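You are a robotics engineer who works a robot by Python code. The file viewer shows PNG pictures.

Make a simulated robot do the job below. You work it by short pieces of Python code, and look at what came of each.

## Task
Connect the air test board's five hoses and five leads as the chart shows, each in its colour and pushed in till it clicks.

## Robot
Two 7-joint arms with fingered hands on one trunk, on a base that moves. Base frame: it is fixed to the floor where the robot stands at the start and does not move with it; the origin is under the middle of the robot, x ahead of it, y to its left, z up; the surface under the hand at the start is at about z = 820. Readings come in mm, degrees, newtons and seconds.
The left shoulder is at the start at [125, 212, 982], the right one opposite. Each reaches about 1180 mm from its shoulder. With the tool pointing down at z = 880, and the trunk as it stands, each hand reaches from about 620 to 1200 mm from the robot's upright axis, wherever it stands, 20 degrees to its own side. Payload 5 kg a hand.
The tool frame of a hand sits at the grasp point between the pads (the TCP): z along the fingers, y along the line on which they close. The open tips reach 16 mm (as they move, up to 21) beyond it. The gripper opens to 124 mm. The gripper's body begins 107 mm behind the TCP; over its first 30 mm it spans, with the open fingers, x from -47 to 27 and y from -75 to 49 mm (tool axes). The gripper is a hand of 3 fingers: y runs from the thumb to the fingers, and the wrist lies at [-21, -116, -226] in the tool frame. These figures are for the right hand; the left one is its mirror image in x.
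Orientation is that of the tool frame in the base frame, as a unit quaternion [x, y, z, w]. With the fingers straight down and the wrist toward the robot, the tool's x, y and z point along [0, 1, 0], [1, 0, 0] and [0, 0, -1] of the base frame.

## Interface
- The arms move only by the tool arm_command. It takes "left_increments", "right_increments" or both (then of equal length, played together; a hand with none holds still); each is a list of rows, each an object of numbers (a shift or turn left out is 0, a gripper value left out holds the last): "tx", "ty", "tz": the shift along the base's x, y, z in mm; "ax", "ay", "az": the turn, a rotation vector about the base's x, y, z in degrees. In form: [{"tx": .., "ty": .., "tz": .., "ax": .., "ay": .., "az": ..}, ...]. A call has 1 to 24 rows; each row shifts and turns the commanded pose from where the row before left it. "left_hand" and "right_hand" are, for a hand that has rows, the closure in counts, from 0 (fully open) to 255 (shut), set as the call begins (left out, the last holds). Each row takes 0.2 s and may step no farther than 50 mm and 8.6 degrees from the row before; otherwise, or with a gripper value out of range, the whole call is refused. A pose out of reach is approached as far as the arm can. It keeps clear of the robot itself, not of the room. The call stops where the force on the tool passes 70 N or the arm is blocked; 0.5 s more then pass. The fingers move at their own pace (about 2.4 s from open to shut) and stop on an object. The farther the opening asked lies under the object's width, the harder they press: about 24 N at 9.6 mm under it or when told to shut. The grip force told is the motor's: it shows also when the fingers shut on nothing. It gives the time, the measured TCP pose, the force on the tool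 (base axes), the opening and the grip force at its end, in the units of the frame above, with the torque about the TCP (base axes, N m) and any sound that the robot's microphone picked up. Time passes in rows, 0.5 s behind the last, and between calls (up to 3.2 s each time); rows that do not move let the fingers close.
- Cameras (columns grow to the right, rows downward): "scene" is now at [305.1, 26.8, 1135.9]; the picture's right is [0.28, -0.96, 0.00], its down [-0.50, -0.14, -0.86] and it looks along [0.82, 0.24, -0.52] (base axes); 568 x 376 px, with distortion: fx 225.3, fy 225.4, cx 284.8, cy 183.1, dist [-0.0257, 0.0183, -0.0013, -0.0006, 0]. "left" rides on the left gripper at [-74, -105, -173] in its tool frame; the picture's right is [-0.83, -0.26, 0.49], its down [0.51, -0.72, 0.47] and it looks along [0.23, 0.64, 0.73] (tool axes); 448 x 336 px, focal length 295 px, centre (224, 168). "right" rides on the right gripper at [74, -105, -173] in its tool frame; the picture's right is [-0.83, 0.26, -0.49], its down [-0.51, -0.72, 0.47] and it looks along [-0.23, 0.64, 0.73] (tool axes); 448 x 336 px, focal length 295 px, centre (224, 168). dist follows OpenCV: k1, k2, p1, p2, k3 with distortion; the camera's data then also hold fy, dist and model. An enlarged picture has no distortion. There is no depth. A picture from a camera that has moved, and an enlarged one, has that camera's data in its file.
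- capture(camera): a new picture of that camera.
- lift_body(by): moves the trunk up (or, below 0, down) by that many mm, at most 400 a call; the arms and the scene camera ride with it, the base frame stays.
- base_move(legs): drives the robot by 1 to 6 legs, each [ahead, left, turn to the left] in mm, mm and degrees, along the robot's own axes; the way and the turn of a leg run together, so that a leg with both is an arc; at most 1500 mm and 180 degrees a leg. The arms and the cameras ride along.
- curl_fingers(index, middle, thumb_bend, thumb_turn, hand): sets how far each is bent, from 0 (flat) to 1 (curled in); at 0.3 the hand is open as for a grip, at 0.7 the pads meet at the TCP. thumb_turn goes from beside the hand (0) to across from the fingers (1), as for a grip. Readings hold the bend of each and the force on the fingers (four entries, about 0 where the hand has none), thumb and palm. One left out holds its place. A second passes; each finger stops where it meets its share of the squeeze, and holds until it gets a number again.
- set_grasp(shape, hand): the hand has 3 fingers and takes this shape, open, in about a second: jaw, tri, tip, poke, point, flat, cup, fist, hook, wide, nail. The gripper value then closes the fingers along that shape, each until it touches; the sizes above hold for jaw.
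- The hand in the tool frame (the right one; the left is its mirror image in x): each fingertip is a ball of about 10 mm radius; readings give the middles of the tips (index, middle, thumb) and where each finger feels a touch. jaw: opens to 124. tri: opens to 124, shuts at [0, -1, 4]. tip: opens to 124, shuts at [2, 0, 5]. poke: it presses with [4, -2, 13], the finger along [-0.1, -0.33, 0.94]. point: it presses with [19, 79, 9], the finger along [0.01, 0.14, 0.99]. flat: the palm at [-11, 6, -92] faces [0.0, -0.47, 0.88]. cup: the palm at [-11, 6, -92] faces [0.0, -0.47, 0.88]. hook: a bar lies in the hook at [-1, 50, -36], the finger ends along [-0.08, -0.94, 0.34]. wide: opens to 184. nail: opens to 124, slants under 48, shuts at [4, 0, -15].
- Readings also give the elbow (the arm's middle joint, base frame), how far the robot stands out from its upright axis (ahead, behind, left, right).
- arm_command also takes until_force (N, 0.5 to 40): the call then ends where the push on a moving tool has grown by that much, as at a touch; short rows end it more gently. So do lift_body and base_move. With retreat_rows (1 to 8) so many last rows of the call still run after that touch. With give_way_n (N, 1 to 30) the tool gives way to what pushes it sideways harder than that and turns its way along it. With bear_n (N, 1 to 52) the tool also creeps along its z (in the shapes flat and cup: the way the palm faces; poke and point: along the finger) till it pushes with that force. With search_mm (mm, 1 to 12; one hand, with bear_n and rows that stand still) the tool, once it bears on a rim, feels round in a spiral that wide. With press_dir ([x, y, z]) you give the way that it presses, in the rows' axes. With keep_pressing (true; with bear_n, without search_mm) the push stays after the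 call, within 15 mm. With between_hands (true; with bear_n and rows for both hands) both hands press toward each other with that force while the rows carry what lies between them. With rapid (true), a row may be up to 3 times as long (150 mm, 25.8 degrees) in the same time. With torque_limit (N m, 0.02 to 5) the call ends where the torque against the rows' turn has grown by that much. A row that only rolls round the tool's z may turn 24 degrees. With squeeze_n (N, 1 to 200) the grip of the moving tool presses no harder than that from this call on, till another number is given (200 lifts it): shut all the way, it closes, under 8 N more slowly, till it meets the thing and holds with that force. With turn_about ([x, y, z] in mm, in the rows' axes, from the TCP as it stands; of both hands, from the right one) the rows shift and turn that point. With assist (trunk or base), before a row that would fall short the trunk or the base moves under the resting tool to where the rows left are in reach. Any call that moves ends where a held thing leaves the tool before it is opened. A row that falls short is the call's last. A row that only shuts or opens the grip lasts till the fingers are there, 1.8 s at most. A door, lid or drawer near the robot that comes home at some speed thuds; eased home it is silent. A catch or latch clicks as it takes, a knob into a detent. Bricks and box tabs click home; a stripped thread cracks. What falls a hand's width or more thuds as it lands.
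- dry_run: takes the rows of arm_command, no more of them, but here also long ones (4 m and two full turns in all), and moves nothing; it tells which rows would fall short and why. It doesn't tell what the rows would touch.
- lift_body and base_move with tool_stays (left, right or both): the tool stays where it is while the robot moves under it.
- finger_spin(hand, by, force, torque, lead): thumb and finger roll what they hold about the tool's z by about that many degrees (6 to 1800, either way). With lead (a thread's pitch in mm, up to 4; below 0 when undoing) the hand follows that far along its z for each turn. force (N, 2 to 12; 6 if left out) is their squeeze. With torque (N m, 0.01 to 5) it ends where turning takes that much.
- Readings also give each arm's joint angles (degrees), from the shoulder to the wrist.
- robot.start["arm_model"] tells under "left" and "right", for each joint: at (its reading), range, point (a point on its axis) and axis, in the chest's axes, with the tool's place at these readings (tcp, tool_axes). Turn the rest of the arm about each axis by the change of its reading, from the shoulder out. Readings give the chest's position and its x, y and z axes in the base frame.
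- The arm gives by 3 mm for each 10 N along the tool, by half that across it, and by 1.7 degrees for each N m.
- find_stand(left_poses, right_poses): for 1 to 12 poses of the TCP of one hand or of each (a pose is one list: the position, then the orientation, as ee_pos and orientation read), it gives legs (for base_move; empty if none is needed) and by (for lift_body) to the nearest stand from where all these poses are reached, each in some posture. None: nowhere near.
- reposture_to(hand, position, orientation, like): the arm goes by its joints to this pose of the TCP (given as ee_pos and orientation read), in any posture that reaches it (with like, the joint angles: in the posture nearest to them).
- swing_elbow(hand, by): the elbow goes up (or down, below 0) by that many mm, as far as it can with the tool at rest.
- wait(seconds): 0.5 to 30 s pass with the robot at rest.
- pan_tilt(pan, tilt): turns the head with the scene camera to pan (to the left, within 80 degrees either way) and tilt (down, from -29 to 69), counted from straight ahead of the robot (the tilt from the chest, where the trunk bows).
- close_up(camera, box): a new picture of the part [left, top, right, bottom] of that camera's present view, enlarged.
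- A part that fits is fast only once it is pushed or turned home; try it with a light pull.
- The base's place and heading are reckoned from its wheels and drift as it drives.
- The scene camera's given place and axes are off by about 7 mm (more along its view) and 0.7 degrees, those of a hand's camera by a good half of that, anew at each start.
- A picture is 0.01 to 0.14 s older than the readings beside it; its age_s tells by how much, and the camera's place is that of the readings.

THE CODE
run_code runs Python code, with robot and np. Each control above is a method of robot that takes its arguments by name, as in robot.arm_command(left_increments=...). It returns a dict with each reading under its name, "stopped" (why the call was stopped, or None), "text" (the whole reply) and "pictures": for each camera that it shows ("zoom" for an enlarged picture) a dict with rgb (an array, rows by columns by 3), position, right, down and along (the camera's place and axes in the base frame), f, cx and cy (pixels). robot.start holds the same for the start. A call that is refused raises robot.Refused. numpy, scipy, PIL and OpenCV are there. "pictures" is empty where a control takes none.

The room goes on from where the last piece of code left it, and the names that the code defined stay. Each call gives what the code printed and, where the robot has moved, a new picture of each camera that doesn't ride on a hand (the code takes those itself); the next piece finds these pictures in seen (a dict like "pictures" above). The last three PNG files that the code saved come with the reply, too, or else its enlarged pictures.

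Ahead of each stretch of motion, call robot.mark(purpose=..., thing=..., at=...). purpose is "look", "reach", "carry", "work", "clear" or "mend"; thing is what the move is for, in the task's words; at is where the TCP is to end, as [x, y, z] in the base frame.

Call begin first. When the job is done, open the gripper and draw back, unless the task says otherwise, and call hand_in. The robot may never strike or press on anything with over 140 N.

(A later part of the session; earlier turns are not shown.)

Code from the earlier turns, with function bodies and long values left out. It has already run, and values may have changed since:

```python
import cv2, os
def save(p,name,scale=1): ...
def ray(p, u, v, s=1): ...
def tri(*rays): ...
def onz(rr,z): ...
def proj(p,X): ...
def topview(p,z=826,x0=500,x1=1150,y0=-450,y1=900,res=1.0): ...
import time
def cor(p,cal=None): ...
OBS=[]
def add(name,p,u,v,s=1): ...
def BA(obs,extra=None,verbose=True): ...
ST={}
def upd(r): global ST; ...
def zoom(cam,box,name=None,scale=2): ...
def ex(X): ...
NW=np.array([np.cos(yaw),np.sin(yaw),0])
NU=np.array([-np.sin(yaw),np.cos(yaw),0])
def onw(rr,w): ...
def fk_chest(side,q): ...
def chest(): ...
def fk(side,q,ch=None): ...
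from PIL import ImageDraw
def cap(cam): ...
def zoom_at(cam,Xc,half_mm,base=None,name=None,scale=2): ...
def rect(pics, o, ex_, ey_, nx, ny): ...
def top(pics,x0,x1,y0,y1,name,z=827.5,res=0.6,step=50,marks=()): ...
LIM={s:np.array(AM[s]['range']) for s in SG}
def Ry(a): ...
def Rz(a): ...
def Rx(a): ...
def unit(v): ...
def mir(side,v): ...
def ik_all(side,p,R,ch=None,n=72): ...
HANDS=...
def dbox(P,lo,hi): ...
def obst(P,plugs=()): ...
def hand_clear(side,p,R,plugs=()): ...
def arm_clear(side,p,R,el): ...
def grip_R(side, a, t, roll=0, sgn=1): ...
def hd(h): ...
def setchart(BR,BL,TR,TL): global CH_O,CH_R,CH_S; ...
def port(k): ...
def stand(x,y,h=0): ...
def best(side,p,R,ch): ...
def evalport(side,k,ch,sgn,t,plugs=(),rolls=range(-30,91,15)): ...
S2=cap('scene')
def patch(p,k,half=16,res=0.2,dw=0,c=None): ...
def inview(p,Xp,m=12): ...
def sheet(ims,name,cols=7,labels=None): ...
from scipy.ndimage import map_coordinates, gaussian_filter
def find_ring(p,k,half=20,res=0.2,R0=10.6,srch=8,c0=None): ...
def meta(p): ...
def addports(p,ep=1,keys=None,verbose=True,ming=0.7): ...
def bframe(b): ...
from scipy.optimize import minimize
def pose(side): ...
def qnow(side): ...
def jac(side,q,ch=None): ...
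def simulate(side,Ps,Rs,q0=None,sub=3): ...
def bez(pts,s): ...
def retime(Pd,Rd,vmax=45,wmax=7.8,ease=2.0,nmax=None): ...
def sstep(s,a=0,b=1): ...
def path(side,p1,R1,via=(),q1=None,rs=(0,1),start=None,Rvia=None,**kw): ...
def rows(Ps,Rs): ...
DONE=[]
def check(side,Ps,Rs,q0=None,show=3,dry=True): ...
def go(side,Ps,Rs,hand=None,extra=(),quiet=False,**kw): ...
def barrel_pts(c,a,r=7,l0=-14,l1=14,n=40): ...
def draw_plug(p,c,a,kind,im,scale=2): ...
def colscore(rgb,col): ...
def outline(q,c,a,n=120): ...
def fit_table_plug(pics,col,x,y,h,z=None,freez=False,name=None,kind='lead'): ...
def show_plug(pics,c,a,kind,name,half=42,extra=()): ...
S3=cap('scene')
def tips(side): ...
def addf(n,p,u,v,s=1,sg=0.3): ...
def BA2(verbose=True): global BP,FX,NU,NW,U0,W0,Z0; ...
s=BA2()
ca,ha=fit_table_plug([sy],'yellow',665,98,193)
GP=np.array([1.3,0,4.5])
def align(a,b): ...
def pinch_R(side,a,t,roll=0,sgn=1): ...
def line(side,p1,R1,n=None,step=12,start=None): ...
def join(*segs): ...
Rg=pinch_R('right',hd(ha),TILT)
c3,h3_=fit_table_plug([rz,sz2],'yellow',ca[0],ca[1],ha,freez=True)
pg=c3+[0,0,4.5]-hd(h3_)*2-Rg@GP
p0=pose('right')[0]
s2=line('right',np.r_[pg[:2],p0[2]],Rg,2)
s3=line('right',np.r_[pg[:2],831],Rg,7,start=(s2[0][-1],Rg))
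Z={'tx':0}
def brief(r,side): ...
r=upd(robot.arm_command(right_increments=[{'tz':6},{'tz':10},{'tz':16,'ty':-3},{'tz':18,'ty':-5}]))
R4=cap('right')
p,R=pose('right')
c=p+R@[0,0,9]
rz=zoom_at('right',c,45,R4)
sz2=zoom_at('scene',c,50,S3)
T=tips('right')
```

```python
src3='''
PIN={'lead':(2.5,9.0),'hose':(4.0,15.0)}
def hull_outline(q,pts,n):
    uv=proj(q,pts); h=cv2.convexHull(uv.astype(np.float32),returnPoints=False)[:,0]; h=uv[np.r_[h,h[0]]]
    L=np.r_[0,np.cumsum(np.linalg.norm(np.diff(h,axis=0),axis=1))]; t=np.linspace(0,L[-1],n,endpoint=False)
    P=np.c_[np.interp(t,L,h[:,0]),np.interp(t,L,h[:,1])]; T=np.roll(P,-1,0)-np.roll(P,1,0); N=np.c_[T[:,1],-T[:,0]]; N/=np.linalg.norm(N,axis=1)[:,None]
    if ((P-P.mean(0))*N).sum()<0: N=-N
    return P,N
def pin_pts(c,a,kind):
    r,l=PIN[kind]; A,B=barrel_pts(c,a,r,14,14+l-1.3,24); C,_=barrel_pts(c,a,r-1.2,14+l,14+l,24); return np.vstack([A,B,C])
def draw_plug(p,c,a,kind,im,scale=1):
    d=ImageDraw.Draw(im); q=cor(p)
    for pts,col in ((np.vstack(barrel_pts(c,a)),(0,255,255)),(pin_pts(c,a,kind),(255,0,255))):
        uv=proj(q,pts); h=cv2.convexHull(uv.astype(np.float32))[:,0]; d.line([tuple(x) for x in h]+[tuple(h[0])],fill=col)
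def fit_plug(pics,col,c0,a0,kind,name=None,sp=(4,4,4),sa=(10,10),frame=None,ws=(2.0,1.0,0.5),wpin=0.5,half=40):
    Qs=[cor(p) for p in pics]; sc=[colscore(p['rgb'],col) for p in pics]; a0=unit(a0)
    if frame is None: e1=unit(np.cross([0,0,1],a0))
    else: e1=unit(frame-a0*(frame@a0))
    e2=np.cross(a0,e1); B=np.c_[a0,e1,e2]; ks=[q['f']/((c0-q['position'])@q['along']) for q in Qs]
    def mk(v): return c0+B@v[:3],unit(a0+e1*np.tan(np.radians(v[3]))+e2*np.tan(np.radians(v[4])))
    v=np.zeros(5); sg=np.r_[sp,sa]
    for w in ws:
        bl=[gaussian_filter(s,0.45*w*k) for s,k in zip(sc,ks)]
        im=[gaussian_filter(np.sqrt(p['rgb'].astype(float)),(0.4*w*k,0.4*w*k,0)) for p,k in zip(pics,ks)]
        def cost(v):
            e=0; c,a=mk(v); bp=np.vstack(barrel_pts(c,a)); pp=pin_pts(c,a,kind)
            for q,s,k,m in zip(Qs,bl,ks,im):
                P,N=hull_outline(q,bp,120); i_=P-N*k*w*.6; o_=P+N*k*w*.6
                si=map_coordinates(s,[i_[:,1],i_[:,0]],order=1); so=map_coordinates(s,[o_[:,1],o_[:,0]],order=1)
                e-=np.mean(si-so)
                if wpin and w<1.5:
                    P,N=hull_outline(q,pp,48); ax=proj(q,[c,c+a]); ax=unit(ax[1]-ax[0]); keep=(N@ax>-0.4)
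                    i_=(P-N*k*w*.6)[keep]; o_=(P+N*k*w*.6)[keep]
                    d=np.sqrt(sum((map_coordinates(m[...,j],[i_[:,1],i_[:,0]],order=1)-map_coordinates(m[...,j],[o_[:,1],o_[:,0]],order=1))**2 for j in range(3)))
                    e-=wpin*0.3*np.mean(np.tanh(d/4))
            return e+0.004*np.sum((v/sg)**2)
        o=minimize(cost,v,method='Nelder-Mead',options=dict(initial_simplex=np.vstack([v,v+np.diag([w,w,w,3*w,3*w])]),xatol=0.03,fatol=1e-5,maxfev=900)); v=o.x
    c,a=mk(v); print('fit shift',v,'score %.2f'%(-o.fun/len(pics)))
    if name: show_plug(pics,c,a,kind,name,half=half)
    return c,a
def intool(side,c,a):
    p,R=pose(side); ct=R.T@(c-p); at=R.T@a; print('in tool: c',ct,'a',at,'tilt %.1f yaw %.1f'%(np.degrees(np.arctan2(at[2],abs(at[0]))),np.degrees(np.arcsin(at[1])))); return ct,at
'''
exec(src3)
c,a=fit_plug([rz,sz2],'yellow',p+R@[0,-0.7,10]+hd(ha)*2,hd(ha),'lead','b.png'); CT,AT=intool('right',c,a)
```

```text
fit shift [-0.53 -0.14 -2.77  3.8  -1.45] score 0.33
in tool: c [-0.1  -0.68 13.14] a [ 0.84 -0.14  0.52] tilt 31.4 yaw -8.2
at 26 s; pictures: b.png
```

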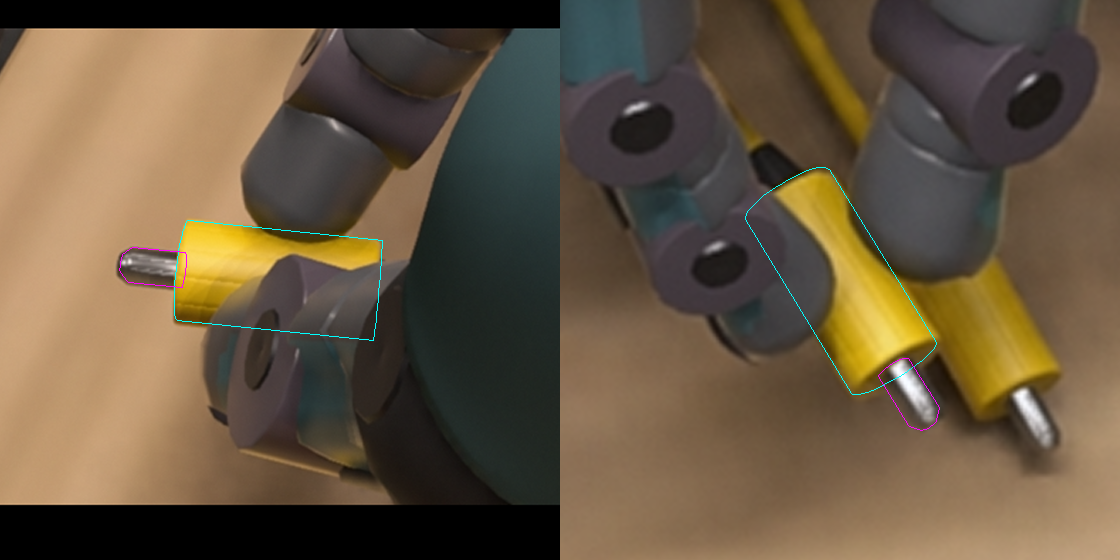

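```python
ZT=821.7
def ep0(p):
    q=cor(p); e=s.x[24:27]; Rb=Rz(np.radians(e[2])).T; q['position']=Rb@(q['position']-[300+e[0],280+e[1],0])+[300,280,0]
    for k in ('right','down','along'): q[k]=Rb@q[k]
    return q
new={'cTL':(229,385.5),'cTR':(593,378.5),'cBL':(291.5,582),'cBR':(592,573)}
CX={}
for k in new:
    rs=[ray(ep0(o[1]),o[2],o[3]) for o in OBS if o[0]==k]+[ray(cor(S2),*new[k],2)]
    CX[k],e=tri(*rs); print(k,CX[k],e)
setchart(CX['cBR'],CX['cBL'],CX['cTR'],CX['cTL'])
HANDS[12]=[5,40,-32,12]; HANDS[13]=[-16,42,-38,12]; HANDS=np.vstack([HANDS,[-14,12,-36,12]])
def ins_pose(side,k,gap,roll,ct=None,at=None,kind='lead',yaw=0,pitch=0):
    ct=CT if ct is None else ct; at=AT if at is None else at
    up=unit(-np.array([0,0,1.])+at*at[2]); Ft=np.c_[at,np.cross(up,at),up]
    Fw=np.c_[NW,NU,[0,0,1]]@Rz(np.radians(yaw))@Ry(np.radians(pitch))@Rx(np.radians(roll*(1 if side=='right' else -1))); R=Fw@Ft.T
    return port(k)-Fw[:,0]*(gap+14+PIN[kind][1])-R@ct,R
def options(side,p,R,qref=None,n=4):
    o=ik_all(side,p,R,n=120)
    if o is None: return []
    q,el,m=o; c=arm_clear(side,p,R,el); qref=qnow(side) if qref is None else qref
    cost=np.linalg.norm(q-qref,axis=1)+3*np.maximum(0,70-c)+5*np.maximum(0,20-m); i=cost.argmin()
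    return q[i],el[i],c[i],m[i]
for roll in (30,50,70):
    p1,R1_=ins_pose('right','S4',12,roll); print(roll,options('right',p1,R1_),hand_clear('right',p1,R1_))
p1,R1_=ins_pose('right','S4',12,55); q1=options('right',p1,R1_)[0]
Ps,Rs=path('right',p1,R1_,via=[[700,40,990],[860,60,1010],p1-NW*70],q1=q1); Q=check('right',Ps,Rs,show=2)
```

```text
cTL [ 794.87  599.05 1084.94] [1.0, 0.7, 1.3, 1.4]
cTR [ 748.15  182.28 1084.6 ] [0.6, 1.1, 0.4, 1.0]
cBL [645.83 615.84 824.24] [0.6, 1.3, 1.7]
cBR [599.57 199.14 820.33] [0.5, 1.1, 1.0]
30 (array([ 126.14,   32.47, -137.79,  112.45,   70.71,  -53.56, -164.47]), array([ 717.35, -168.43, 1490.35]), np.float64(163.53368235804467), np.float64(7.525074441968769)) {'table': (157, 13), 'board': (46, 11), 'chart': (131, 16)}
50 (array([ 43.66,  32.51, -28.19, 111.55,  45.29, -96.72, 152.98]), array([ 558.88, -174.76, 1013.21]), np.float64(123.510189278383), np.float64(18.28468723155372)) {'table': (139, 13), 'board': (46, 11), 'chart': (156, 0)}
70 (array([ 39.49,  38.17, -25.46, 107.88,  64.32, -79.46, 151.89]), array([ 522.38, -215.49, 1021.44]), np.float64(131.74356182111705), np.float64(20.11432283846375)) {'table': (122, 13), 'board': (44, 11), 'chart': (185, 0)}
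rows 28 max err 0.0
0 [675, 90, 888] [77, 60, -93, 112, 117, -67, -52] el [564, -328, 1230] arm 181 {'t': (78, 17), 'b': (184, 16), 'c': (37, 8)}
2 [688, 73, 924] [81, 62, -93, 113, 116, -70, -41] el [561, -336, 1252] arm 198 {'t': (109, 13), 'b': (187, 16), 'c': (47, 8)}
4 [715, 58, 962] [86, 62, -94, 112, 115, -72, -25] el [564, -340, 1275] arm 224 {'t': (137, 13), 'b': (188, 16), 'c': (65, 8)}
6 [747, 54, 984] [89, 62, -94, 110, 114, -73, -10] el [571, -338, 1289] arm 217 {'t': (152, 13), 'b': (168, 16), 'c': (92, 8)}
8 [780, 57, 995] [92, 61, -95, 107, 112, -72, 4] el [579, -334, 1298] arm 203 {'t': (158, 13), 'b': (153, 16), 'c': (125, 8)}
10 [810, 65, 999] [93, 61, -95, 106, 110, -70, 19] el [585, -331, 1304] arm 194 {'t': (159, 13), 'b': (126, 7), 'c': (144, 11)}
12 [837, 76, 999] [95, 60, -96, 105, 107, -67, 34] el [589, -329, 1309] arm 190 {'t': (158, 13), 'b': (103, 8), 'c': (143, 11)}
14 [860, 87, 999] [95, 60, -97, 105, 104, -63, 50] el [590, -329, 1312] arm 190 {'t': (155, 13), 'b': (81, 8), 'c': (144, 11)}
16 [880, 99, 997] [96, 60, -98, 106, 101, -60, 67] el [590, -329, 1314] arm 195 {'t': (152, 13), 'b': (68, 8), 'c': (147, 11)}
18 [899, 111, 995] [97, 60, -100, 108, 96, -56, 85] el [590, -329, 1315] arm 200 {'t': (148, 13), 'b': (62, 8), 'c': (153, 11)}
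20 [917, 122, 993] [97, 60, -100, 109, 91, -54, 104] el [593, -327, 1316] arm 206 {'t': (144, 13), 'b': (61, 8), 'c': (163, 11)}
22 [935, 131, 991] [97, 59, -101, 110, 86, -52, 124] el [598, -324, 1314] arm 210 {'t': (140, 13), 'b': (63, 8), 'c': (176, 10)}
24 [955, 138, 989] [96, 58, -101, 111, 80, -51, 144] el [606, -317, 1311] arm 210 {'t': (137, 13), 'b': (63, 12), 'c': (177, 0)}
26 [977, 143, 988] [96, 56, -100, 111, 75, -52, 163] el [617, -308, 1307] arm 200 {'t': (135, 13), 'b': (55, 12), 'c': (167, 0)}
28 [992, 145, 988] [80, 54, -81, 111, 68, -62, 172] el [608, -300, 1238] arm 188 {'t': (135, 13), 'b': (46, 11), 'c': (163, 0)}
at 26 s; pictures: none, as the robot has not moved
```

```python
src4='''
def margin(side,Q): return np.minimum(Q-LIM[side][:,0],LIM[side][:,1]-Q).min(-1)
def score_path(side,Ps,Rs,q0=None,skip=0):
    Q,err=simulate(side,Ps,Rs,q0,sub=2); cl=[]
    for i in range(len(Ps)):
        el=fk(side,Q[i])[2][3]; hc=hand_clear(side,Ps[i],Rs[i],DONE); cl.append(min(arm_clear(side,Ps[i],Rs[i],el[None])[0],*[v[0] for k,v in hc.items() if k!='table' or skip<i<len(Ps)-1]))
    return dict(n=len(Ps)-1,err=round(err.max(),1),mend=round(margin(side,Q[-1])),mmin=round(margin(side,Q[1:]).min()),cl=round(min(cl[1:])),clend=round(cl[-1]),dq=round(np.abs(np.diff(Q,axis=0)).max()),tot=round(np.linalg.norm(np.diff(Q,axis=0),axis=1).sum()),q=Q[-1].round().astype(int).tolist())
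def classes(side,p,R,q0=None):
    o=ik_all(side,p,R,n=120)
    if o is None: return []
    q,el,m=o; c=arm_clear(side,p,R,el); q0=qnow(side) if q0 is None else q0; out=[]
    cost=np.linalg.norm((q-q0)*[1.5,1.5,1.5,1,.7,.7,.5],axis=1)+3*np.maximum(0,60-c)+5*np.maximum(0,20-m)
    key=(q[:,5]>0)*4+(q[:,6]>0)*2+(q[:,4]>0)
    for k in set(key):
        i=np.where(key==k)[0]; i=i[cost[i].argmin()]; out.append((cost[i],q[i]))
    return [o[1] for o in sorted(out,key=lambda o:o[0])]
def search(side,goals,via,start=None,ncl=3,top=6,**kw):
    res=[]; q0=start[2] if start else None
    for name,(p1,R1) in goals.items():
        for q1 in [None]+classes(side,p1,R1,q0)[:ncl]:
            Ps,Rs=path(side,p1,R1,via=via(p1) if callable(via) else via,q1=q1,start=start,**kw); d=score_path(side,Ps,Rs,q0)
            J=d['tot']/10+d['n']+10*max(0,d['err']-1)+3*max(0,15-d['mend'])+2*max(0,8-d['mmin'])+1.5*max(0,30-d['cl'])+0.5*max(0,40-d['clend'])+2*max(0,d['dq']-16)
            res.append((J,name,None if q1 is None else q1.round().astype(int).tolist(),d,Ps,Rs))
    res.sort(key=lambda r:r[0])
    for i,r in enumerate(res[:top]): print(i,'J%.0f'%r[0],r[1],'like',r[2],{k:(float(v) if k!='q' else v) for k,v in r[3].items()})
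    return res
'''
exec(src4)
t=time.time()
res=search('right',{ro:ins_pose('right','S4',12,ro) for ro in (40,55,70,85,100)},lambda p1:[[700,40,990],[860,60,1010],p1-NW*70],top=10); print(time.time()-t)
```

```text
0 J47 85 like [83, 60, -92, 104, 110, -31, 142] {'n': 27.0, 'err': 0.0, 'mend': 35.0, 'mmin': 32.0, 'cl': 40.0, 'clend': 41.0, 'dq': 8.0, 'tot': 198.0, 'q': [98, 58, -112, 104, 123, -23, 134]}
1 J48 100 like [100, 56, -122, 98, 1, 25, -97] {'n': 25.0, 'err': 0.0, 'mend': 19.0, 'mmin': 7.0, 'cl': 40.0, 'clend': 40.0, 'dq': 7.0, 'tot': 206.0, 'q': [104, 54, -128, 98, 10, 25, -104]}
2 J51 100 like [93, 58, -112, 98, -13, 26, -86] {'n': 26.0, 'err': 0.0, 'mend': 33.0, 'mmin': 6.0, 'cl': 40.0, 'clend': 40.0, 'dq': 8.0, 'tot': 206.0, 'q': [94, 57, -114, 98, -10, 25, -88]}
3 J71 70 like [39, 38, -25, 108, 64, -79, 152] {'n': 27.0, 'err': 0.0, 'mend': 8.0, 'mmin': 8.0, 'cl': 40.0, 'clend': 44.0, 'dq': 11.0, 'tot': 227.0, 'q': [99, 57, -109, 108, 89, -34, 164]}
4 J77 70 like [92, 58, -100, 108, -93, 38, -16] {'n': 30.0, 'err': 0.1, 'mend': 36.0, 'mmin': 0.0, 'cl': 38.0, 'clend': 44.0, 'dq': 11.0, 'tot': 311.0, 'q': [67, 56, -68, 108, -101, 53, -19]}
5 J91 85 like [107, 55, -125, 104, -42, 19, -57] {'n': 27.0, 'err': 0.0, 'mend': 4.0, 'mmin': 4.0, 'cl': 39.0, 'clend': 41.0, 'dq': 8.0, 'tot': 231.0, 'q': [119, 48, -143, 104, 0, 15, -93]}
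6 J95 100 like [76, 59, -90, 98, 143, -29, 112] {'n': 27.0, 'err': 0.0, 'mend': 2.0, 'mmin': 2.0, 'cl': 40.0, 'clend': 40.0, 'dq': 6.0, 'tot': 169.0, 'q': [89, 58, -108, 98, 162, -26, 98]}
7 J103 55 like [96, 54, -100, 111, -108, 53, -4] {'n': 32.0, 'err': 1.0, 'mend': 33.0, 'mmin': 0.0, 'cl': 38.0, 'clend': 46.0, 'dq': 24.0, 'tot': 387.0, 'q': [60, 49, -54, 111, -118, 75, -15]}
8 J119 40 like [97, 49, -99, 112, -117, 68, 1] {'n': 34.0, 'err': 0.8, 'mend': 26.0, 'mmin': 1.0, 'cl': 38.0, 'clend': 47.0, 'dq': 30.0, 'tot': 429.0, 'q': [64, 45, -58, 112, -129, 89, -12]}
9 J121 55 like [41, 31, -24, 111, 48, -95, 151] {'n': 28.0, 'err': 0.0, 'mend': 0.0, 'mmin': 0.0, 'cl': 40.0, 'clend': 46.0, 'dq': 19.0, 'tot': 261.0, 'q': [80, 54, -81, 111, 68, -62, 172]}
2.1978094577789307
at 26 s; pictures: none, as the robot has not moved
```

```python
p1,R1_=ins_pose('right','S4',12,85)
Ps,Rs=path('right',p1,R1_,via=[[700,40,990],[860,60,1010],p1-NW*70],q1=[83,60,-92,104,110,-31,142],wmax=8.5,ease=1.5); Q=check('right',Ps,Rs,show=6)
r=go('right',Ps,Rs)
def look_ins(side,k,col,kind,name='b.png',addp=True,half=40,**kw):
    global CT,AT,HP,HZ,SZ
    p,R=pose(side); c=p+R@CT; a=R@AT; HP=cap(side); mid=(c+port(k))/2
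    HZ=zoom_at(side,mid,48,HP); SZ=zoom_at('scene',mid,50,S3)
    return c,a
c,a=look_ins('right','S4','yellow','lead'); save(HP,'a.png',2)
c,a=fit_plug([HZ,SZ],'yellow',c,a,'lead','b.png',half=50); CT,AT=intool('right',c,a)
```

```text
rows 25 max err 0.0
0 [675, 90, 888] [77, 60, -93, 112, 117, -67, -52] el [564, -328, 1230] arm 181 {'t': (78, 17), 'b': (184, 16), 'c': (37, 8)}
6 [736, 55, 978] [85, 66, -93, 109, 122, -67, -12] el [538, -355, 1281] arm 240 {'t': (145, 13), 'b': (188, 16), 'c': (105, 8)}
12 [828, 71, 998] [89, 65, -96, 102, 124, -59, 31] el [548, -352, 1293] arm 220 {'t': (144, 13), 'b': (114, 8), 'c': (152, 11)}
18 [902, 112, 991] [91, 64, -102, 103, 124, -43, 79] el [558, -346, 1296] arm 220 {'t': (121, 13), 'b': (81, 8), 'c': (169, 11)}
24 [983, 142, 983] [97, 59, -112, 104, 124, -24, 129] el [596, -324, 1309] arm 205 {'t': (106, 8), 'b': (50, 11), 'c': (207, 0)}
25 [992, 143, 982] [98, 58, -113, 104, 124, -23, 134] el [602, -320, 1314] arm 200 {'t': (105, 8), 'b': (41, 11), 'c': (207, 0)}
t 32.1 stop:  []
 p [991.2, 143.2, 981.9] F [0.8, 0.3, -1.5] M [0.03, -0.01, 0.04] open 8.2 grip 11.4
 q [98.3, 57.9, -113.3, 103.5, 124.2, -23.2, 133.4] el [600.8, -319.8, 1313.2] tips [[4.4, 12.1, 5.0], [-12.8, -2.7, -69.7], [1.8, -14.0, 3.0]] ff [8.6, 0.1, 0.0, 0.1, 8.2, 0.1] touch [[2.7, 6.2, 6.7], None, [1.3, -6.4, 6.9]]
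fit shift [ 2.63 -1.27  0.23 -6.72 -0.57] score 0.23
in tool: c [ 2.75 -1.29 13.39] a [ 0.9  -0.13  0.41] tilt 24.6 yaw -7.6
at 32 s; pictures: scene, a.png, b.png
```

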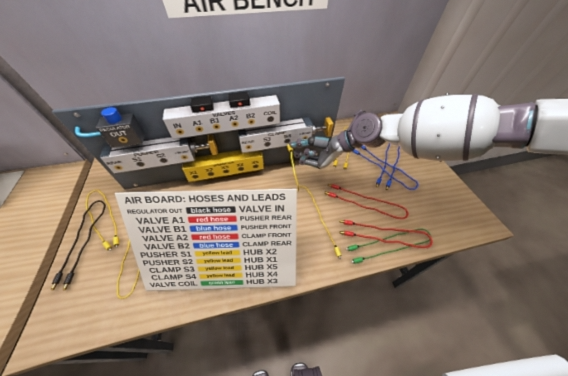

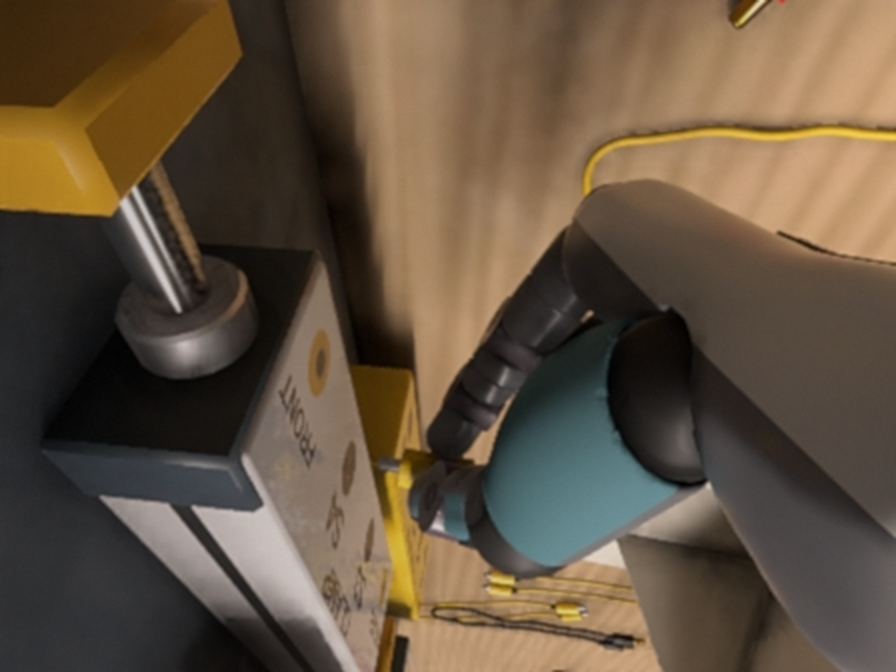

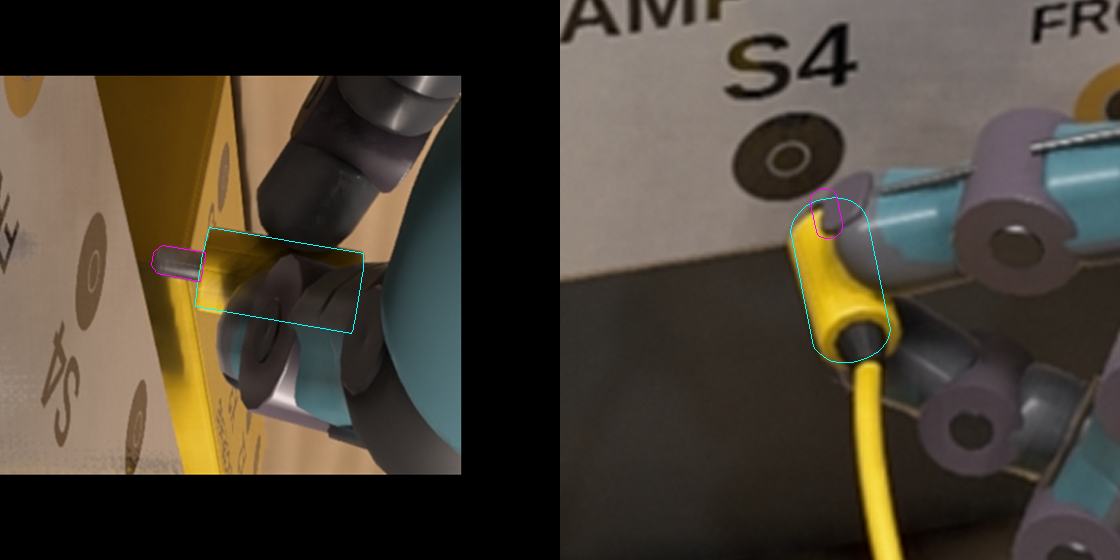

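```python
src5='''
CONE={'lead':(4.3,2.6),'hose':(4.6,3.2)}
def cone_pts(c,a,kind):
    r0,r1=CONE[kind]; A,_=barrel_pts(c,a,r0,-14,-14,24); B,_=barrel_pts(c,a,r1,-21,-21,24); return np.vstack([A,B])
def draw_plug(p,c,a,kind,im,scale=1):
    d=ImageDraw.Draw(im); q=cor(p)
    for pts,col in ((np.vstack(barrel_pts(c,a)),(0,255,255)),(pin_pts(c,a,kind),(255,0,255)),(cone_pts(c,a,kind),(0,255,0))):
        uv=proj(q,pts); h=cv2.convexHull(uv.astype(np.float32))[:,0]; d.line([tuple(x) for x in h]+[tuple(h[0])],fill=col)
def bil(im,P):
    return cv2.remap(im,P[:,0].astype(np.float32)[None],P[:,1].astype(np.float32)[None],cv2.INTER_LINEAR,borderMode=cv2.BORDER_REPLICATE)[0]
def fit_plug(pics,col,c0,a0,kind,name=None,sp=(4,4,4),sa=(10,10),ws=(1.6,0.8,0.4),half=40,starts=5,wc=0.5,wv=None,show=None):
    Qs=[cor(p) for p in pics]; sc=[colscore(p['rgb'],col) for p in pics]; a0=unit(a0); wv=wv or [1]*len(pics)
    e1=unit(np.cross([0,0,1],a0)); e2=np.cross(a0,e1); B=np.c_[a0,e1,e2]; ks=[q['f']/((c0-q['position'])@q['along']) for q in Qs]
    def mk(v): return c0+B@v[:3],unit(a0+e1*np.tan(np.radians(v[3]))+e2*np.tan(np.radians(v[4])))
    sg=np.r_[sp,sa]; rng=np.random.default_rng(0); V=[np.zeros(5)]+[rng.normal(size=5)*np.minimum(sg*0.5,[2,2,2,5,5]) for _ in range(starts-1)]
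    for w in ws:
        IM=[gaussian_filter(np.dstack([np.sqrt(p['rgb'].astype(np.float32)),s.astype(np.float32)]),(0.4*w*k,0.4*w*k,0)) for p,s,k in zip(pics,sc,ks)]
        def cost(v):
            e=0; c,a=mk(v); bp=np.vstack(barrel_pts(c,a)); pp=pin_pts(c,a,kind); cp=cone_pts(c,a,kind)
            for q,k,m,wt in zip(Qs,ks,IM,wv):
                o=k*w*.6; P,N=hull_outline(q,bp,120); I=bil(m,P-N*o); O=bil(m,P+N*o)
                ee=wc*np.mean(I[:,3]-O[:,3])+(1-wc)*np.mean(np.tanh(np.linalg.norm(I[:,:3]-O[:,:3],axis=1)/3)*I[:,3])
                ax=proj(q,[c,c+a]); ax=unit(ax[1]-ax[0]); vd=unit(c-q['position'])@a
                if vd<0.55:
                    P,N=hull_outline(q,pp,48); kp=(N@ax>-0.4); I=bil(m,(P-N*o)[kp]); O=bil(m,(P+N*o)[kp])
                    ee+=(0.22 if kind=='lead' else 0.35)*np.mean(np.tanh(np.linalg.norm(I[:,:3]-O[:,:3],axis=1)/4))
                if vd>-0.3 and col!='black':
                    P,N=hull_outline(q,cp,40); I=bil(m,P-N*o); O=bil(m,P+N*o)
                    ee+=0.25*np.mean(np.tanh((O[:,:3].max(1)-I[:,:3].max(1))/4)*(I[:,:3].max(1)<9.5))
                e-=wt*ee
            return e+0.004*np.sum((v/sg)**2)
        O_=[minimize(cost,v,method='Nelder-Mead',options=dict(initial_simplex=np.vstack([v,v+np.diag(np.minimum([w,w,w,3*w,3*w],sg))]),xatol=0.04,fatol=2e-5,maxfev=500)) for v in V]
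        O_.sort(key=lambda o:o.fun); V=[o.x for o in O_[:max(2,len(O_)-1)]]; o=O_[0]
    c,a=mk(o.x); print('fit shift',o.x,'score %.2f'%(-o.fun/len(pics)),'2nd',O_[1].x-o.x)
    if name: show_plug(show or pics,c,a,kind,name,half=half)
    return c,a
def offs(k,c,a,kind):
    tip=c+a*(14+PIN[kind][1]); d=tip-port(k); print('tip-port: w %.2f u %.2f z %.2f'%(d@NW,d@NU,d[2]),'axis yaw %.1f pitch %.1f'%(np.degrees(np.arcsin(a@NU)),np.degrees(np.arcsin(a[2])))); return d
'''
exec(src5)
hz2=zoom('right',[130,160,230,235])
for p_ in (HZ,hz2,SZ): addports(p_,1,keys=['S4','CF','S3'])
s=BA2()
t=time.time();c,a=fit_plug([HZ,SZ],'yellow',c,unit(a+NU*0.1),'lead','b.png',half=45); CT,AT=intool('right',c,a); offs('S4',c,a,'lead'); print(time.time()-t)
```

```text
right ['S4 -5.4,3.8 g0.99']
right ['CF -3.3,3.7 g1.00']
scene ['S4 0.0,0.7 g1.00', 'S3 -0.0,0.6 g1.00']
scene [ 7.5  -2.85 -0.59  0.32  0.83  0.08] +- [0.81 0.73 0.58 0.06 0.07 0.07]
left [ 4.79 -2.77  0.36 -0.12 -0.12 -0.06] +- [0.73 1.   0.93 0.08 0.07 0.09]
right [ 1.47 -3.06 -9.41  0.01 -0.16  0.18] +- [0.44 0.5  0.66 0.07 0.06 0.08]
board [   5.21 1043.14   -4.19    2.58   -0.04   -0.02] +- [0.08 0.41 1.29 0.55 0.05 0.05] ep [ 1.76  0.61 -0.13]
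rms 0.44 pose noise [0.09 0.03 0.14 0.02 0.03 0.01] {'y1b': [1.8, -1.0, 0.8], 'cBR': [-1.6, -0.1, 3.1], 'th1': [0.4, -0.7, 0.4], 'ix1': [0.7, -0.7, -0.6]}
fit shift [-0.78 -0.61 -0.31 -2.88 -1.72] score 0.32 2nd [ 0.01  0.01 -0.01 -0.01  0.07]
in tool: c [ 2.43 -0.87 12.5 ] a [ 0.88 -0.1   0.46] tilt 27.5 yaw -5.9
tip-port: w -11.50 u -3.30 z -2.05 axis yaw -3.8 pitch -2.4
6.320726156234741
at 32 s; pictures: b.png
```

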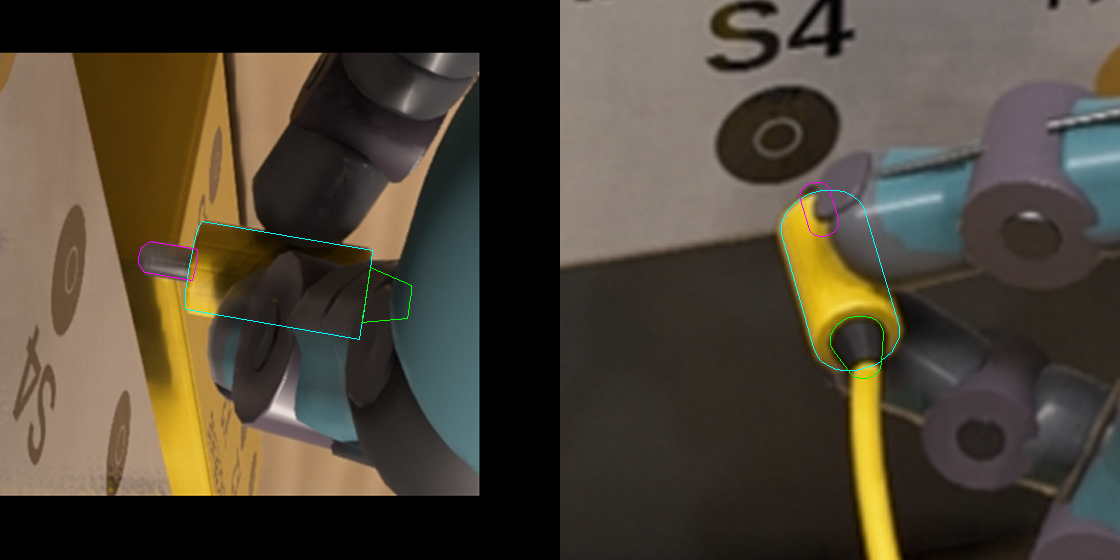

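```python
def local_port(k,pics,ming=0.55):
    A=np.eye(3)/1.0**2*0.15; b=A@port(k); info=[]
    for p in pics:
        if not inview(p,port(k),5): continue
        Xp,good,rad=find_ring(p,k,srch=5); info.append((p['cam'],round(good,2),((Xp-port(k))@np.c_[NU,[0,0,1]]).round(1).tolist()))
        if good>ming:
            o=cor(p)['position']; d=unit(Xp-o); M=(np.eye(3)-np.outer(d,d))/0.25**2; A=A+M; b=b+M@o
    Xl=np.linalg.solve(A,b); print('local port',((Xl-port(k))@np.c_[NW,NU,[0,0,1]]),info); return Xl
def aim(side,k,c,a,kind,Xl,gap):
    p,R=pose(side); dR=align(a,NW); tip=c+a*(14+PIN[kind][1])
    return Xl-NW*gap+dR@(p-tip),dR@R
def depth(side,Xl,kind):
    p,R=pose(side); d=p+R@(CT+AT*(14+PIN[kind][1]))-Xl; F=np.array(ST[side+'_force']); Bm=np.c_[NW,NU,[0,0,1]]
    print('pin tip (if no slip) w,u,z',d@Bm,'force w,u,z',F@Bm); return d@NW
Xl=local_port('S4',[HZ,SZ])
robot.mark(purpose='work',thing='yellow lead into CLAMP S4',at=list(aim('right','S4',c,a,'lead',Xl,-9)[0].round()))
pa,Ra=aim('right','S4',c,a,'lead',Xl,4); pb,_=aim('right','S4',c,a,'lead',Xl,-10)
r=go('right',*join(line('right',pa,Ra,3),line('right',pb,Ra,10,start=(pa,Ra))),until_force=5); depth('right',Xl,'lead')
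c,a=look_ins('right','S4','yellow','lead'); show_plug([HZ,SZ],c,a,'lead','b.png',half=45)
```

```text
local port [ 0.33 -0.21 -0.04] [('right', np.float64(0.99), [-1.3, 0.5]), ('scene', np.float64(1.0), [-0.1, 0.3])]
t 34.8 stop: stopped in row 11 (right hand): the force on the tool changed by as much as was asked; the commanded pose now lies on the row's line, as far along as the tool g []
 p [1008.1, 145.7, 981.5] F [-1.5, -1.1, 0.3] M [0.01, 0.0, 0.02] open 7.7 grip 10.7
 q [94.3, 56.8, -107.8, 99.4, 127.7, -27.4, 124.8] el [608.1, -311.9, 1297.8] tips [[4.4, 12.1, 5.0], [-12.8, -3.5, -65.6], [0.9, -13.3, 3.0]] ff [7.9, 0.0, 0.0, 0.1, 7.7, 0.0] touch [[1.1, 6.1, 7.1], None, [-0.2, -5.9, 6.5]]
pin tip (if no slip) w,u,z [ 4.66 -0.03 -1.1 ] force w,u,z [-1.59 -0.96  0.3 ]
at 35 s; pictures: scene, b.png
```

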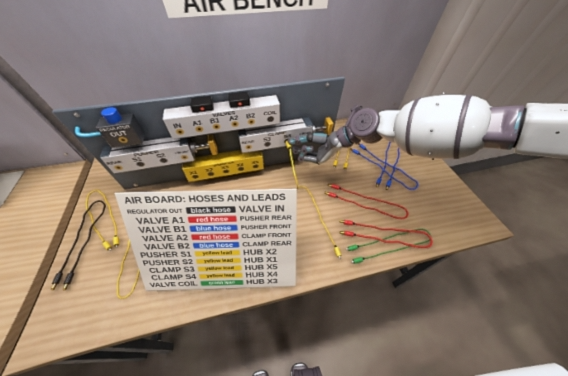

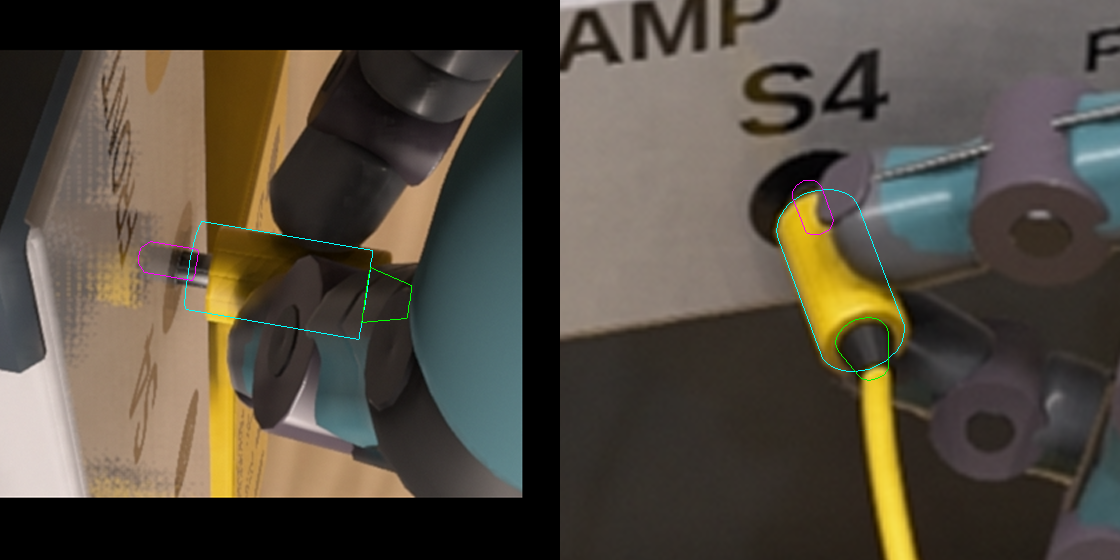

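```python
def along(d,n,v=None):
    v=NW if v is None else v; return [dict(zip(('tx','ty','tz'),map(float,v*d/n)))]*n
r=upd(robot.arm_command(right_increments=along(10,7),until_force=16)); brief(r,'right'); depth('right',Xl,'lead')
c,a=look_ins('right','S4','yellow','lead'); T=tips('right'); show_plug([HZ,SZ],c,a,'lead','b.png',half=45,extra=[(T[0],10),(T[2],10)])
```

```text
t 36.6 stop:  []
 p [1017.5, 143.6, 981.8] F [-2.8, -3.6, 0.9] M [0.0, 0.03, 0.02] open 5.5 grip 4.5
 q [93.9, 56.2, -106.9, 97.8, 128.3, -28.2, 124.1] el [611.6, -309.6, 1294.5] tips [[4.1, 8.4, 3.8], [-13.3, -4.0, -61.8], [-0.1, -10.2, 3.3]] ff [3.3, 0.0, 0.0, 0.1, 2.9, 0.0] touch [[1.5, 3.2, 9.3], None, [-0.2, -2.8, 7.6]]
pin tip (if no slip) w,u,z [13.84 -3.01 -0.66] force w,u,z [-3.12 -3.33  0.9 ]
at 37 s; pictures: scene, b.png
```

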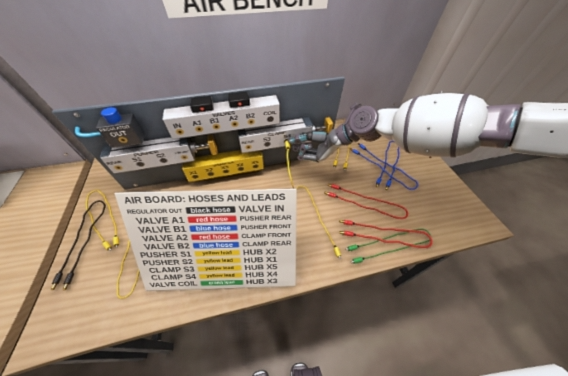

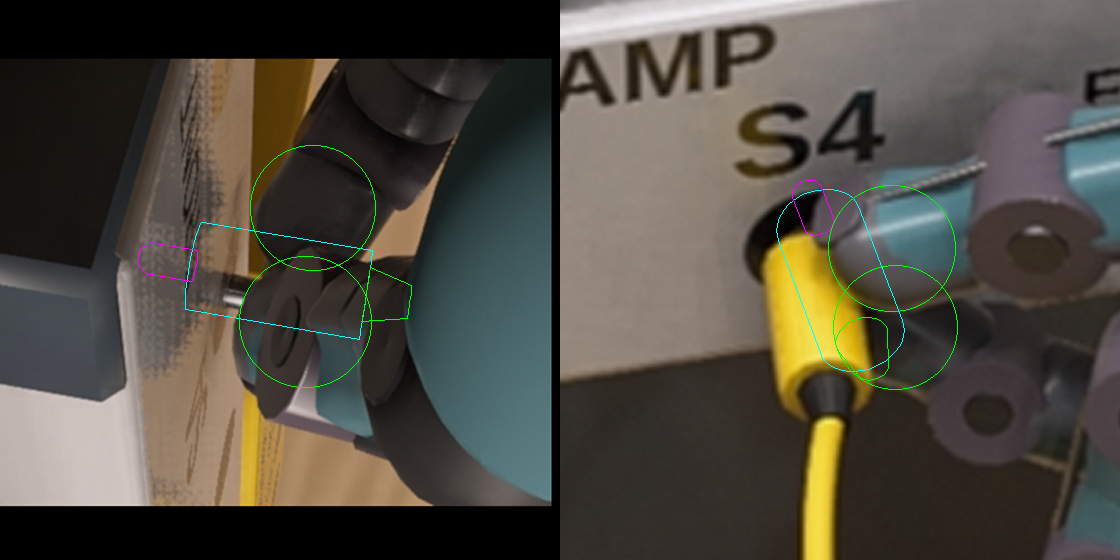

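```python
c0=Xl-NW*(14+5); c,a=fit_plug([SZ,HZ],'yellow',c0,NW,'lead','b.png',half=40,sp=(2,1.5,1.5),sa=(8,8),wv=[1,0.3]); offs('S4',c,a,'lead'); intool('right',c,a)
print([ (t-Xl)@np.c_[NW,NU,[0,0,1]] for t in T],(c-Xl)@np.c_[NW,NU,[0,0,1]])
h=zoom('right',[175,205,250,261],'a.png')
```

```text
fit shift [ 1.33  3.04 -1.37 -6.9   4.98] score 0.19 2nd [-0.03  0.03  0.07 -0.04 -0.21]
tip-port: w 5.41 u 0.08 z 0.57 axis yaw -6.9 pitch 4.9
in tool: c [-7.83  0.48 13.97] a [ 0.92 -0.18  0.34] tilt 20.5 yaw -10.4
[array([-12.59, -11.61,  -9.65]), array([-56.92, -61.51,   7.8 ]), array([-14.71,  -9.87,   9.23])] [-17.67   3.04  -1.37]
at 37 s; pictures: b.png, a.png
```

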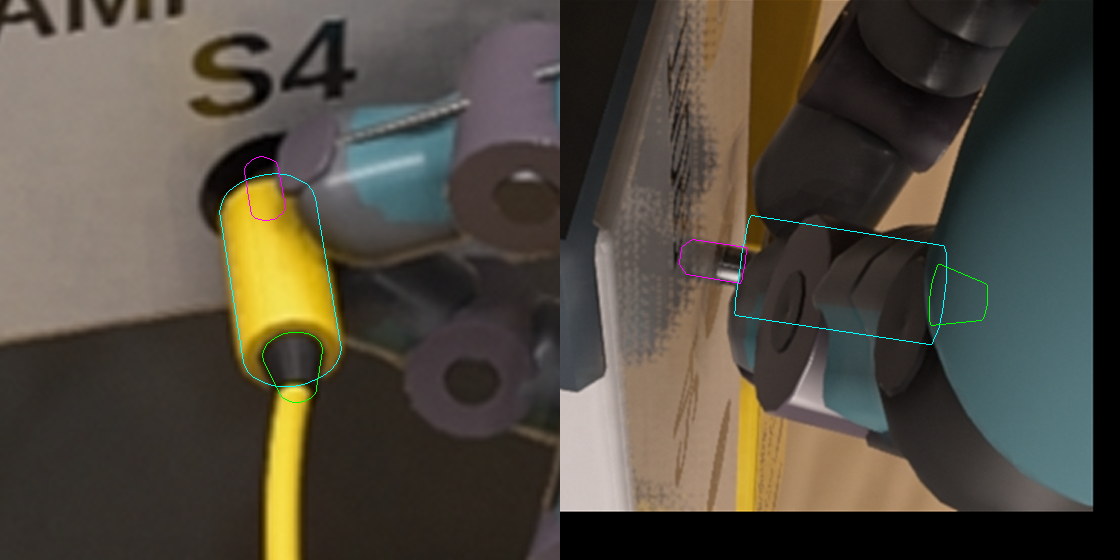

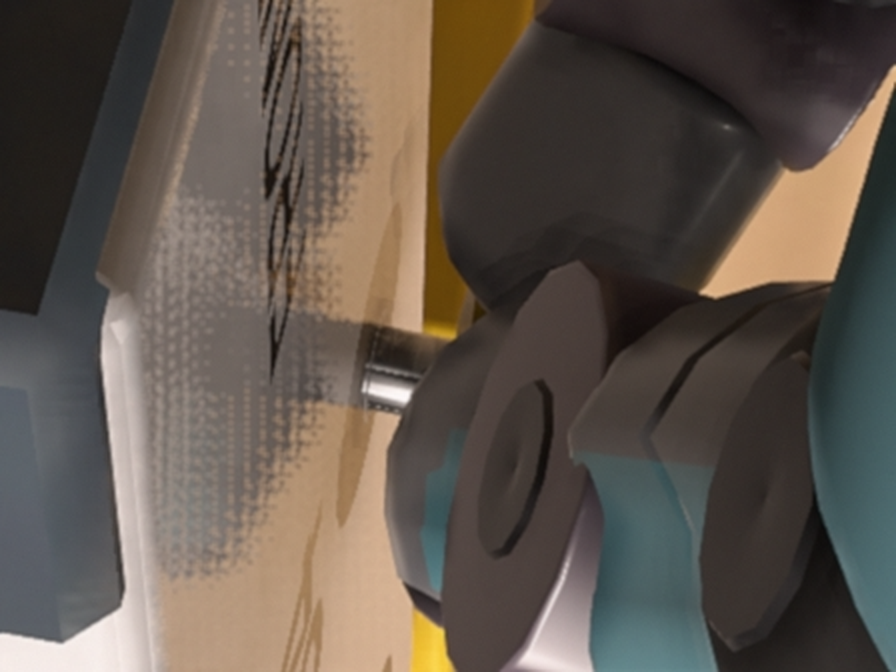

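```python
BM=lambda: np.c_[NW,NU,[0,0,1]]
def rel(w=0,u=0,z=0): return dict(zip(('tx','ty','tz'),map(float,BM()@[w,u,z])))
robot.mark(purpose='mend',thing='yellow lead at CLAMP S4',at=list((pose('right')[0]+BM()@[-9,11,0]).round()))
r=upd(robot.arm_command(right_increments=[rel(-1.5,0,0),rel(-3,3,0),rel(-3,5,0),rel(-1.5,3,0)],right_hand=203)); brief(r,'right')
T=tips('right'); print([(t-Xl)@BM() for t in T])
c,a=look_ins('right','S4','yellow','lead'); show_plug([HZ,SZ],Xl-NW*19.5,NW,'lead','b.png',half=45,extra=[(T[0],10),(T[2],10)])
```

```text
t 37.8 stop:  []
 p [1007.2, 156.7, 982.5] F [-0.1, -1.0, -0.2] M [0.06, 0.0, -0.03] open 25.3 grip 0.1
 q [94.7, 56.0, -108.2, 99.8, 126.4, -26.4, 126.7] el [615.8, -311.5, 1297.2] tips [[2.5, 21.9, 4.9], [-13.1, -2.9, -57.0], [-0.3, -24.6, 3.8]] ff [0.0, 0.0, 0.0, 0.0, 0.0, 0.0] touch None
[array([-23.98,   3.91, -22.32]), array([-63.75, -43.32,   7.3 ]), array([-22.2 ,   4.82,  24.23])]
at 38 s; pictures: scene, b.png
```

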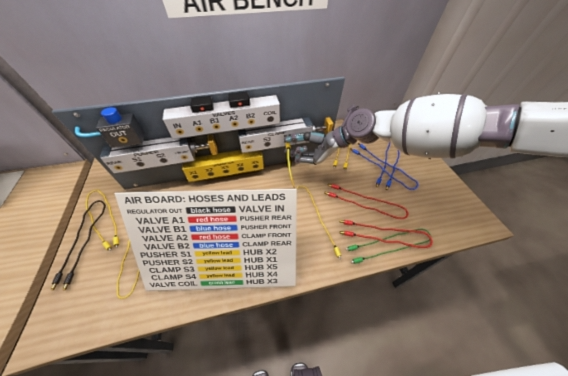

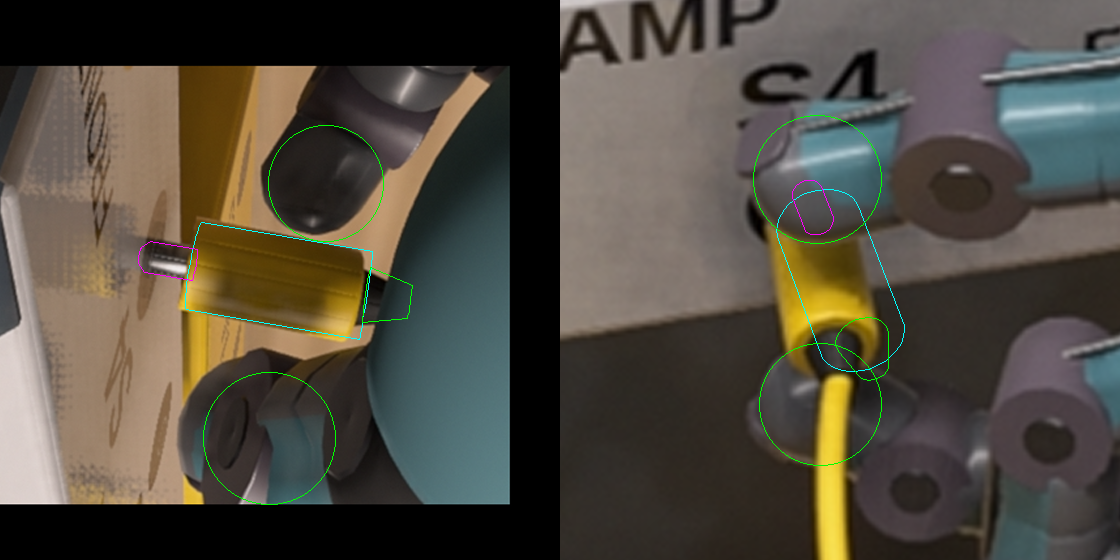

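```python
c,a=fit_plug([SZ,HZ],'yellow',Xl-NW*19.5+NU*2,unit(NW-NU*0.1),'lead','a.png',half=40,sp=(2,2,2),sa=(8,8)); offs('S4',c,a,'lead')
g=c-a*2; mid=(T[0]+T[2])/2; d=(g-mid)@BM(); print(d)
d[1]+=0.7; d[2]=0 if abs(d[2])<2 else d[2]
r=upd(robot.arm_command(right_increments=[rel(*d),Z,Z,Z],right_hand=255)); brief(r,'right')
T=tips('right'); print([(t-Xl)@BM() for t in T])
_=look_ins('right','S4','yellow','lead'); c,a=fit_plug([SZ,HZ],'yellow',c,a,'lead',half=40,sp=(2,2,2),sa=(8,8)); offs('S4',c,a,'lead'); CT,AT=intool('right',c,a)
show_plug([HZ,SZ],c,a,'lead','b.png',half=45,extra=[(T[0],10),(T[2],10)])
```

```text
fit shift [ 1.    1.26 -1.81  1.71 -0.43] score 0.42 2nd [ 0.07  0.05 -0.   -0.19  0.19]
tip-port: w 4.89 u 1.34 z -2.02 axis yaw -4.0 pitch -0.4
[ 2.71 -1.08 -2.74]
t 39.1 stop:  []
 p [1010.5, 155.7, 979.2] F [0.6, 0.5, -0.2] M [0.0, 0.06, 0.0] open 10.3 grip 24.2
 q [94.2, 55.7, -107.8, 99.1, 126.7, -26.6, 126.1] el [614.0, -307.9, 1295.0] tips [[3.0, 12.2, 5.3], [-13.0, -5.0, -60.5], [-0.6, -17.2, 3.2]] ff [15.3, 0.1, 0.0, 0.1, 14.8, 0.1] touch [[3.5, 6.0, 2.4], None, [1.1, -9.6, 3.6]]
[array([-19.17,   2.86, -16.04]), array([-61.87, -47.74,   6.28]), array([-20.3 ,   3.04,  13.63])]
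fit shift [-1.98 -1.17 -0.15 -0.23  2.2 ] score 0.28 2nd [ 0.01  0.05 -0.03  0.26 -0.14]
tip-port: w 2.82 u 0.22 z -1.27 axis yaw -4.2 pitch 1.8
in tool: c [ 1.03 -1.69  3.24] a [ 0.91 -0.13  0.39] tilt 23.3 yaw -7.6
at 39 s; pictures: scene, a.png, b.png
```

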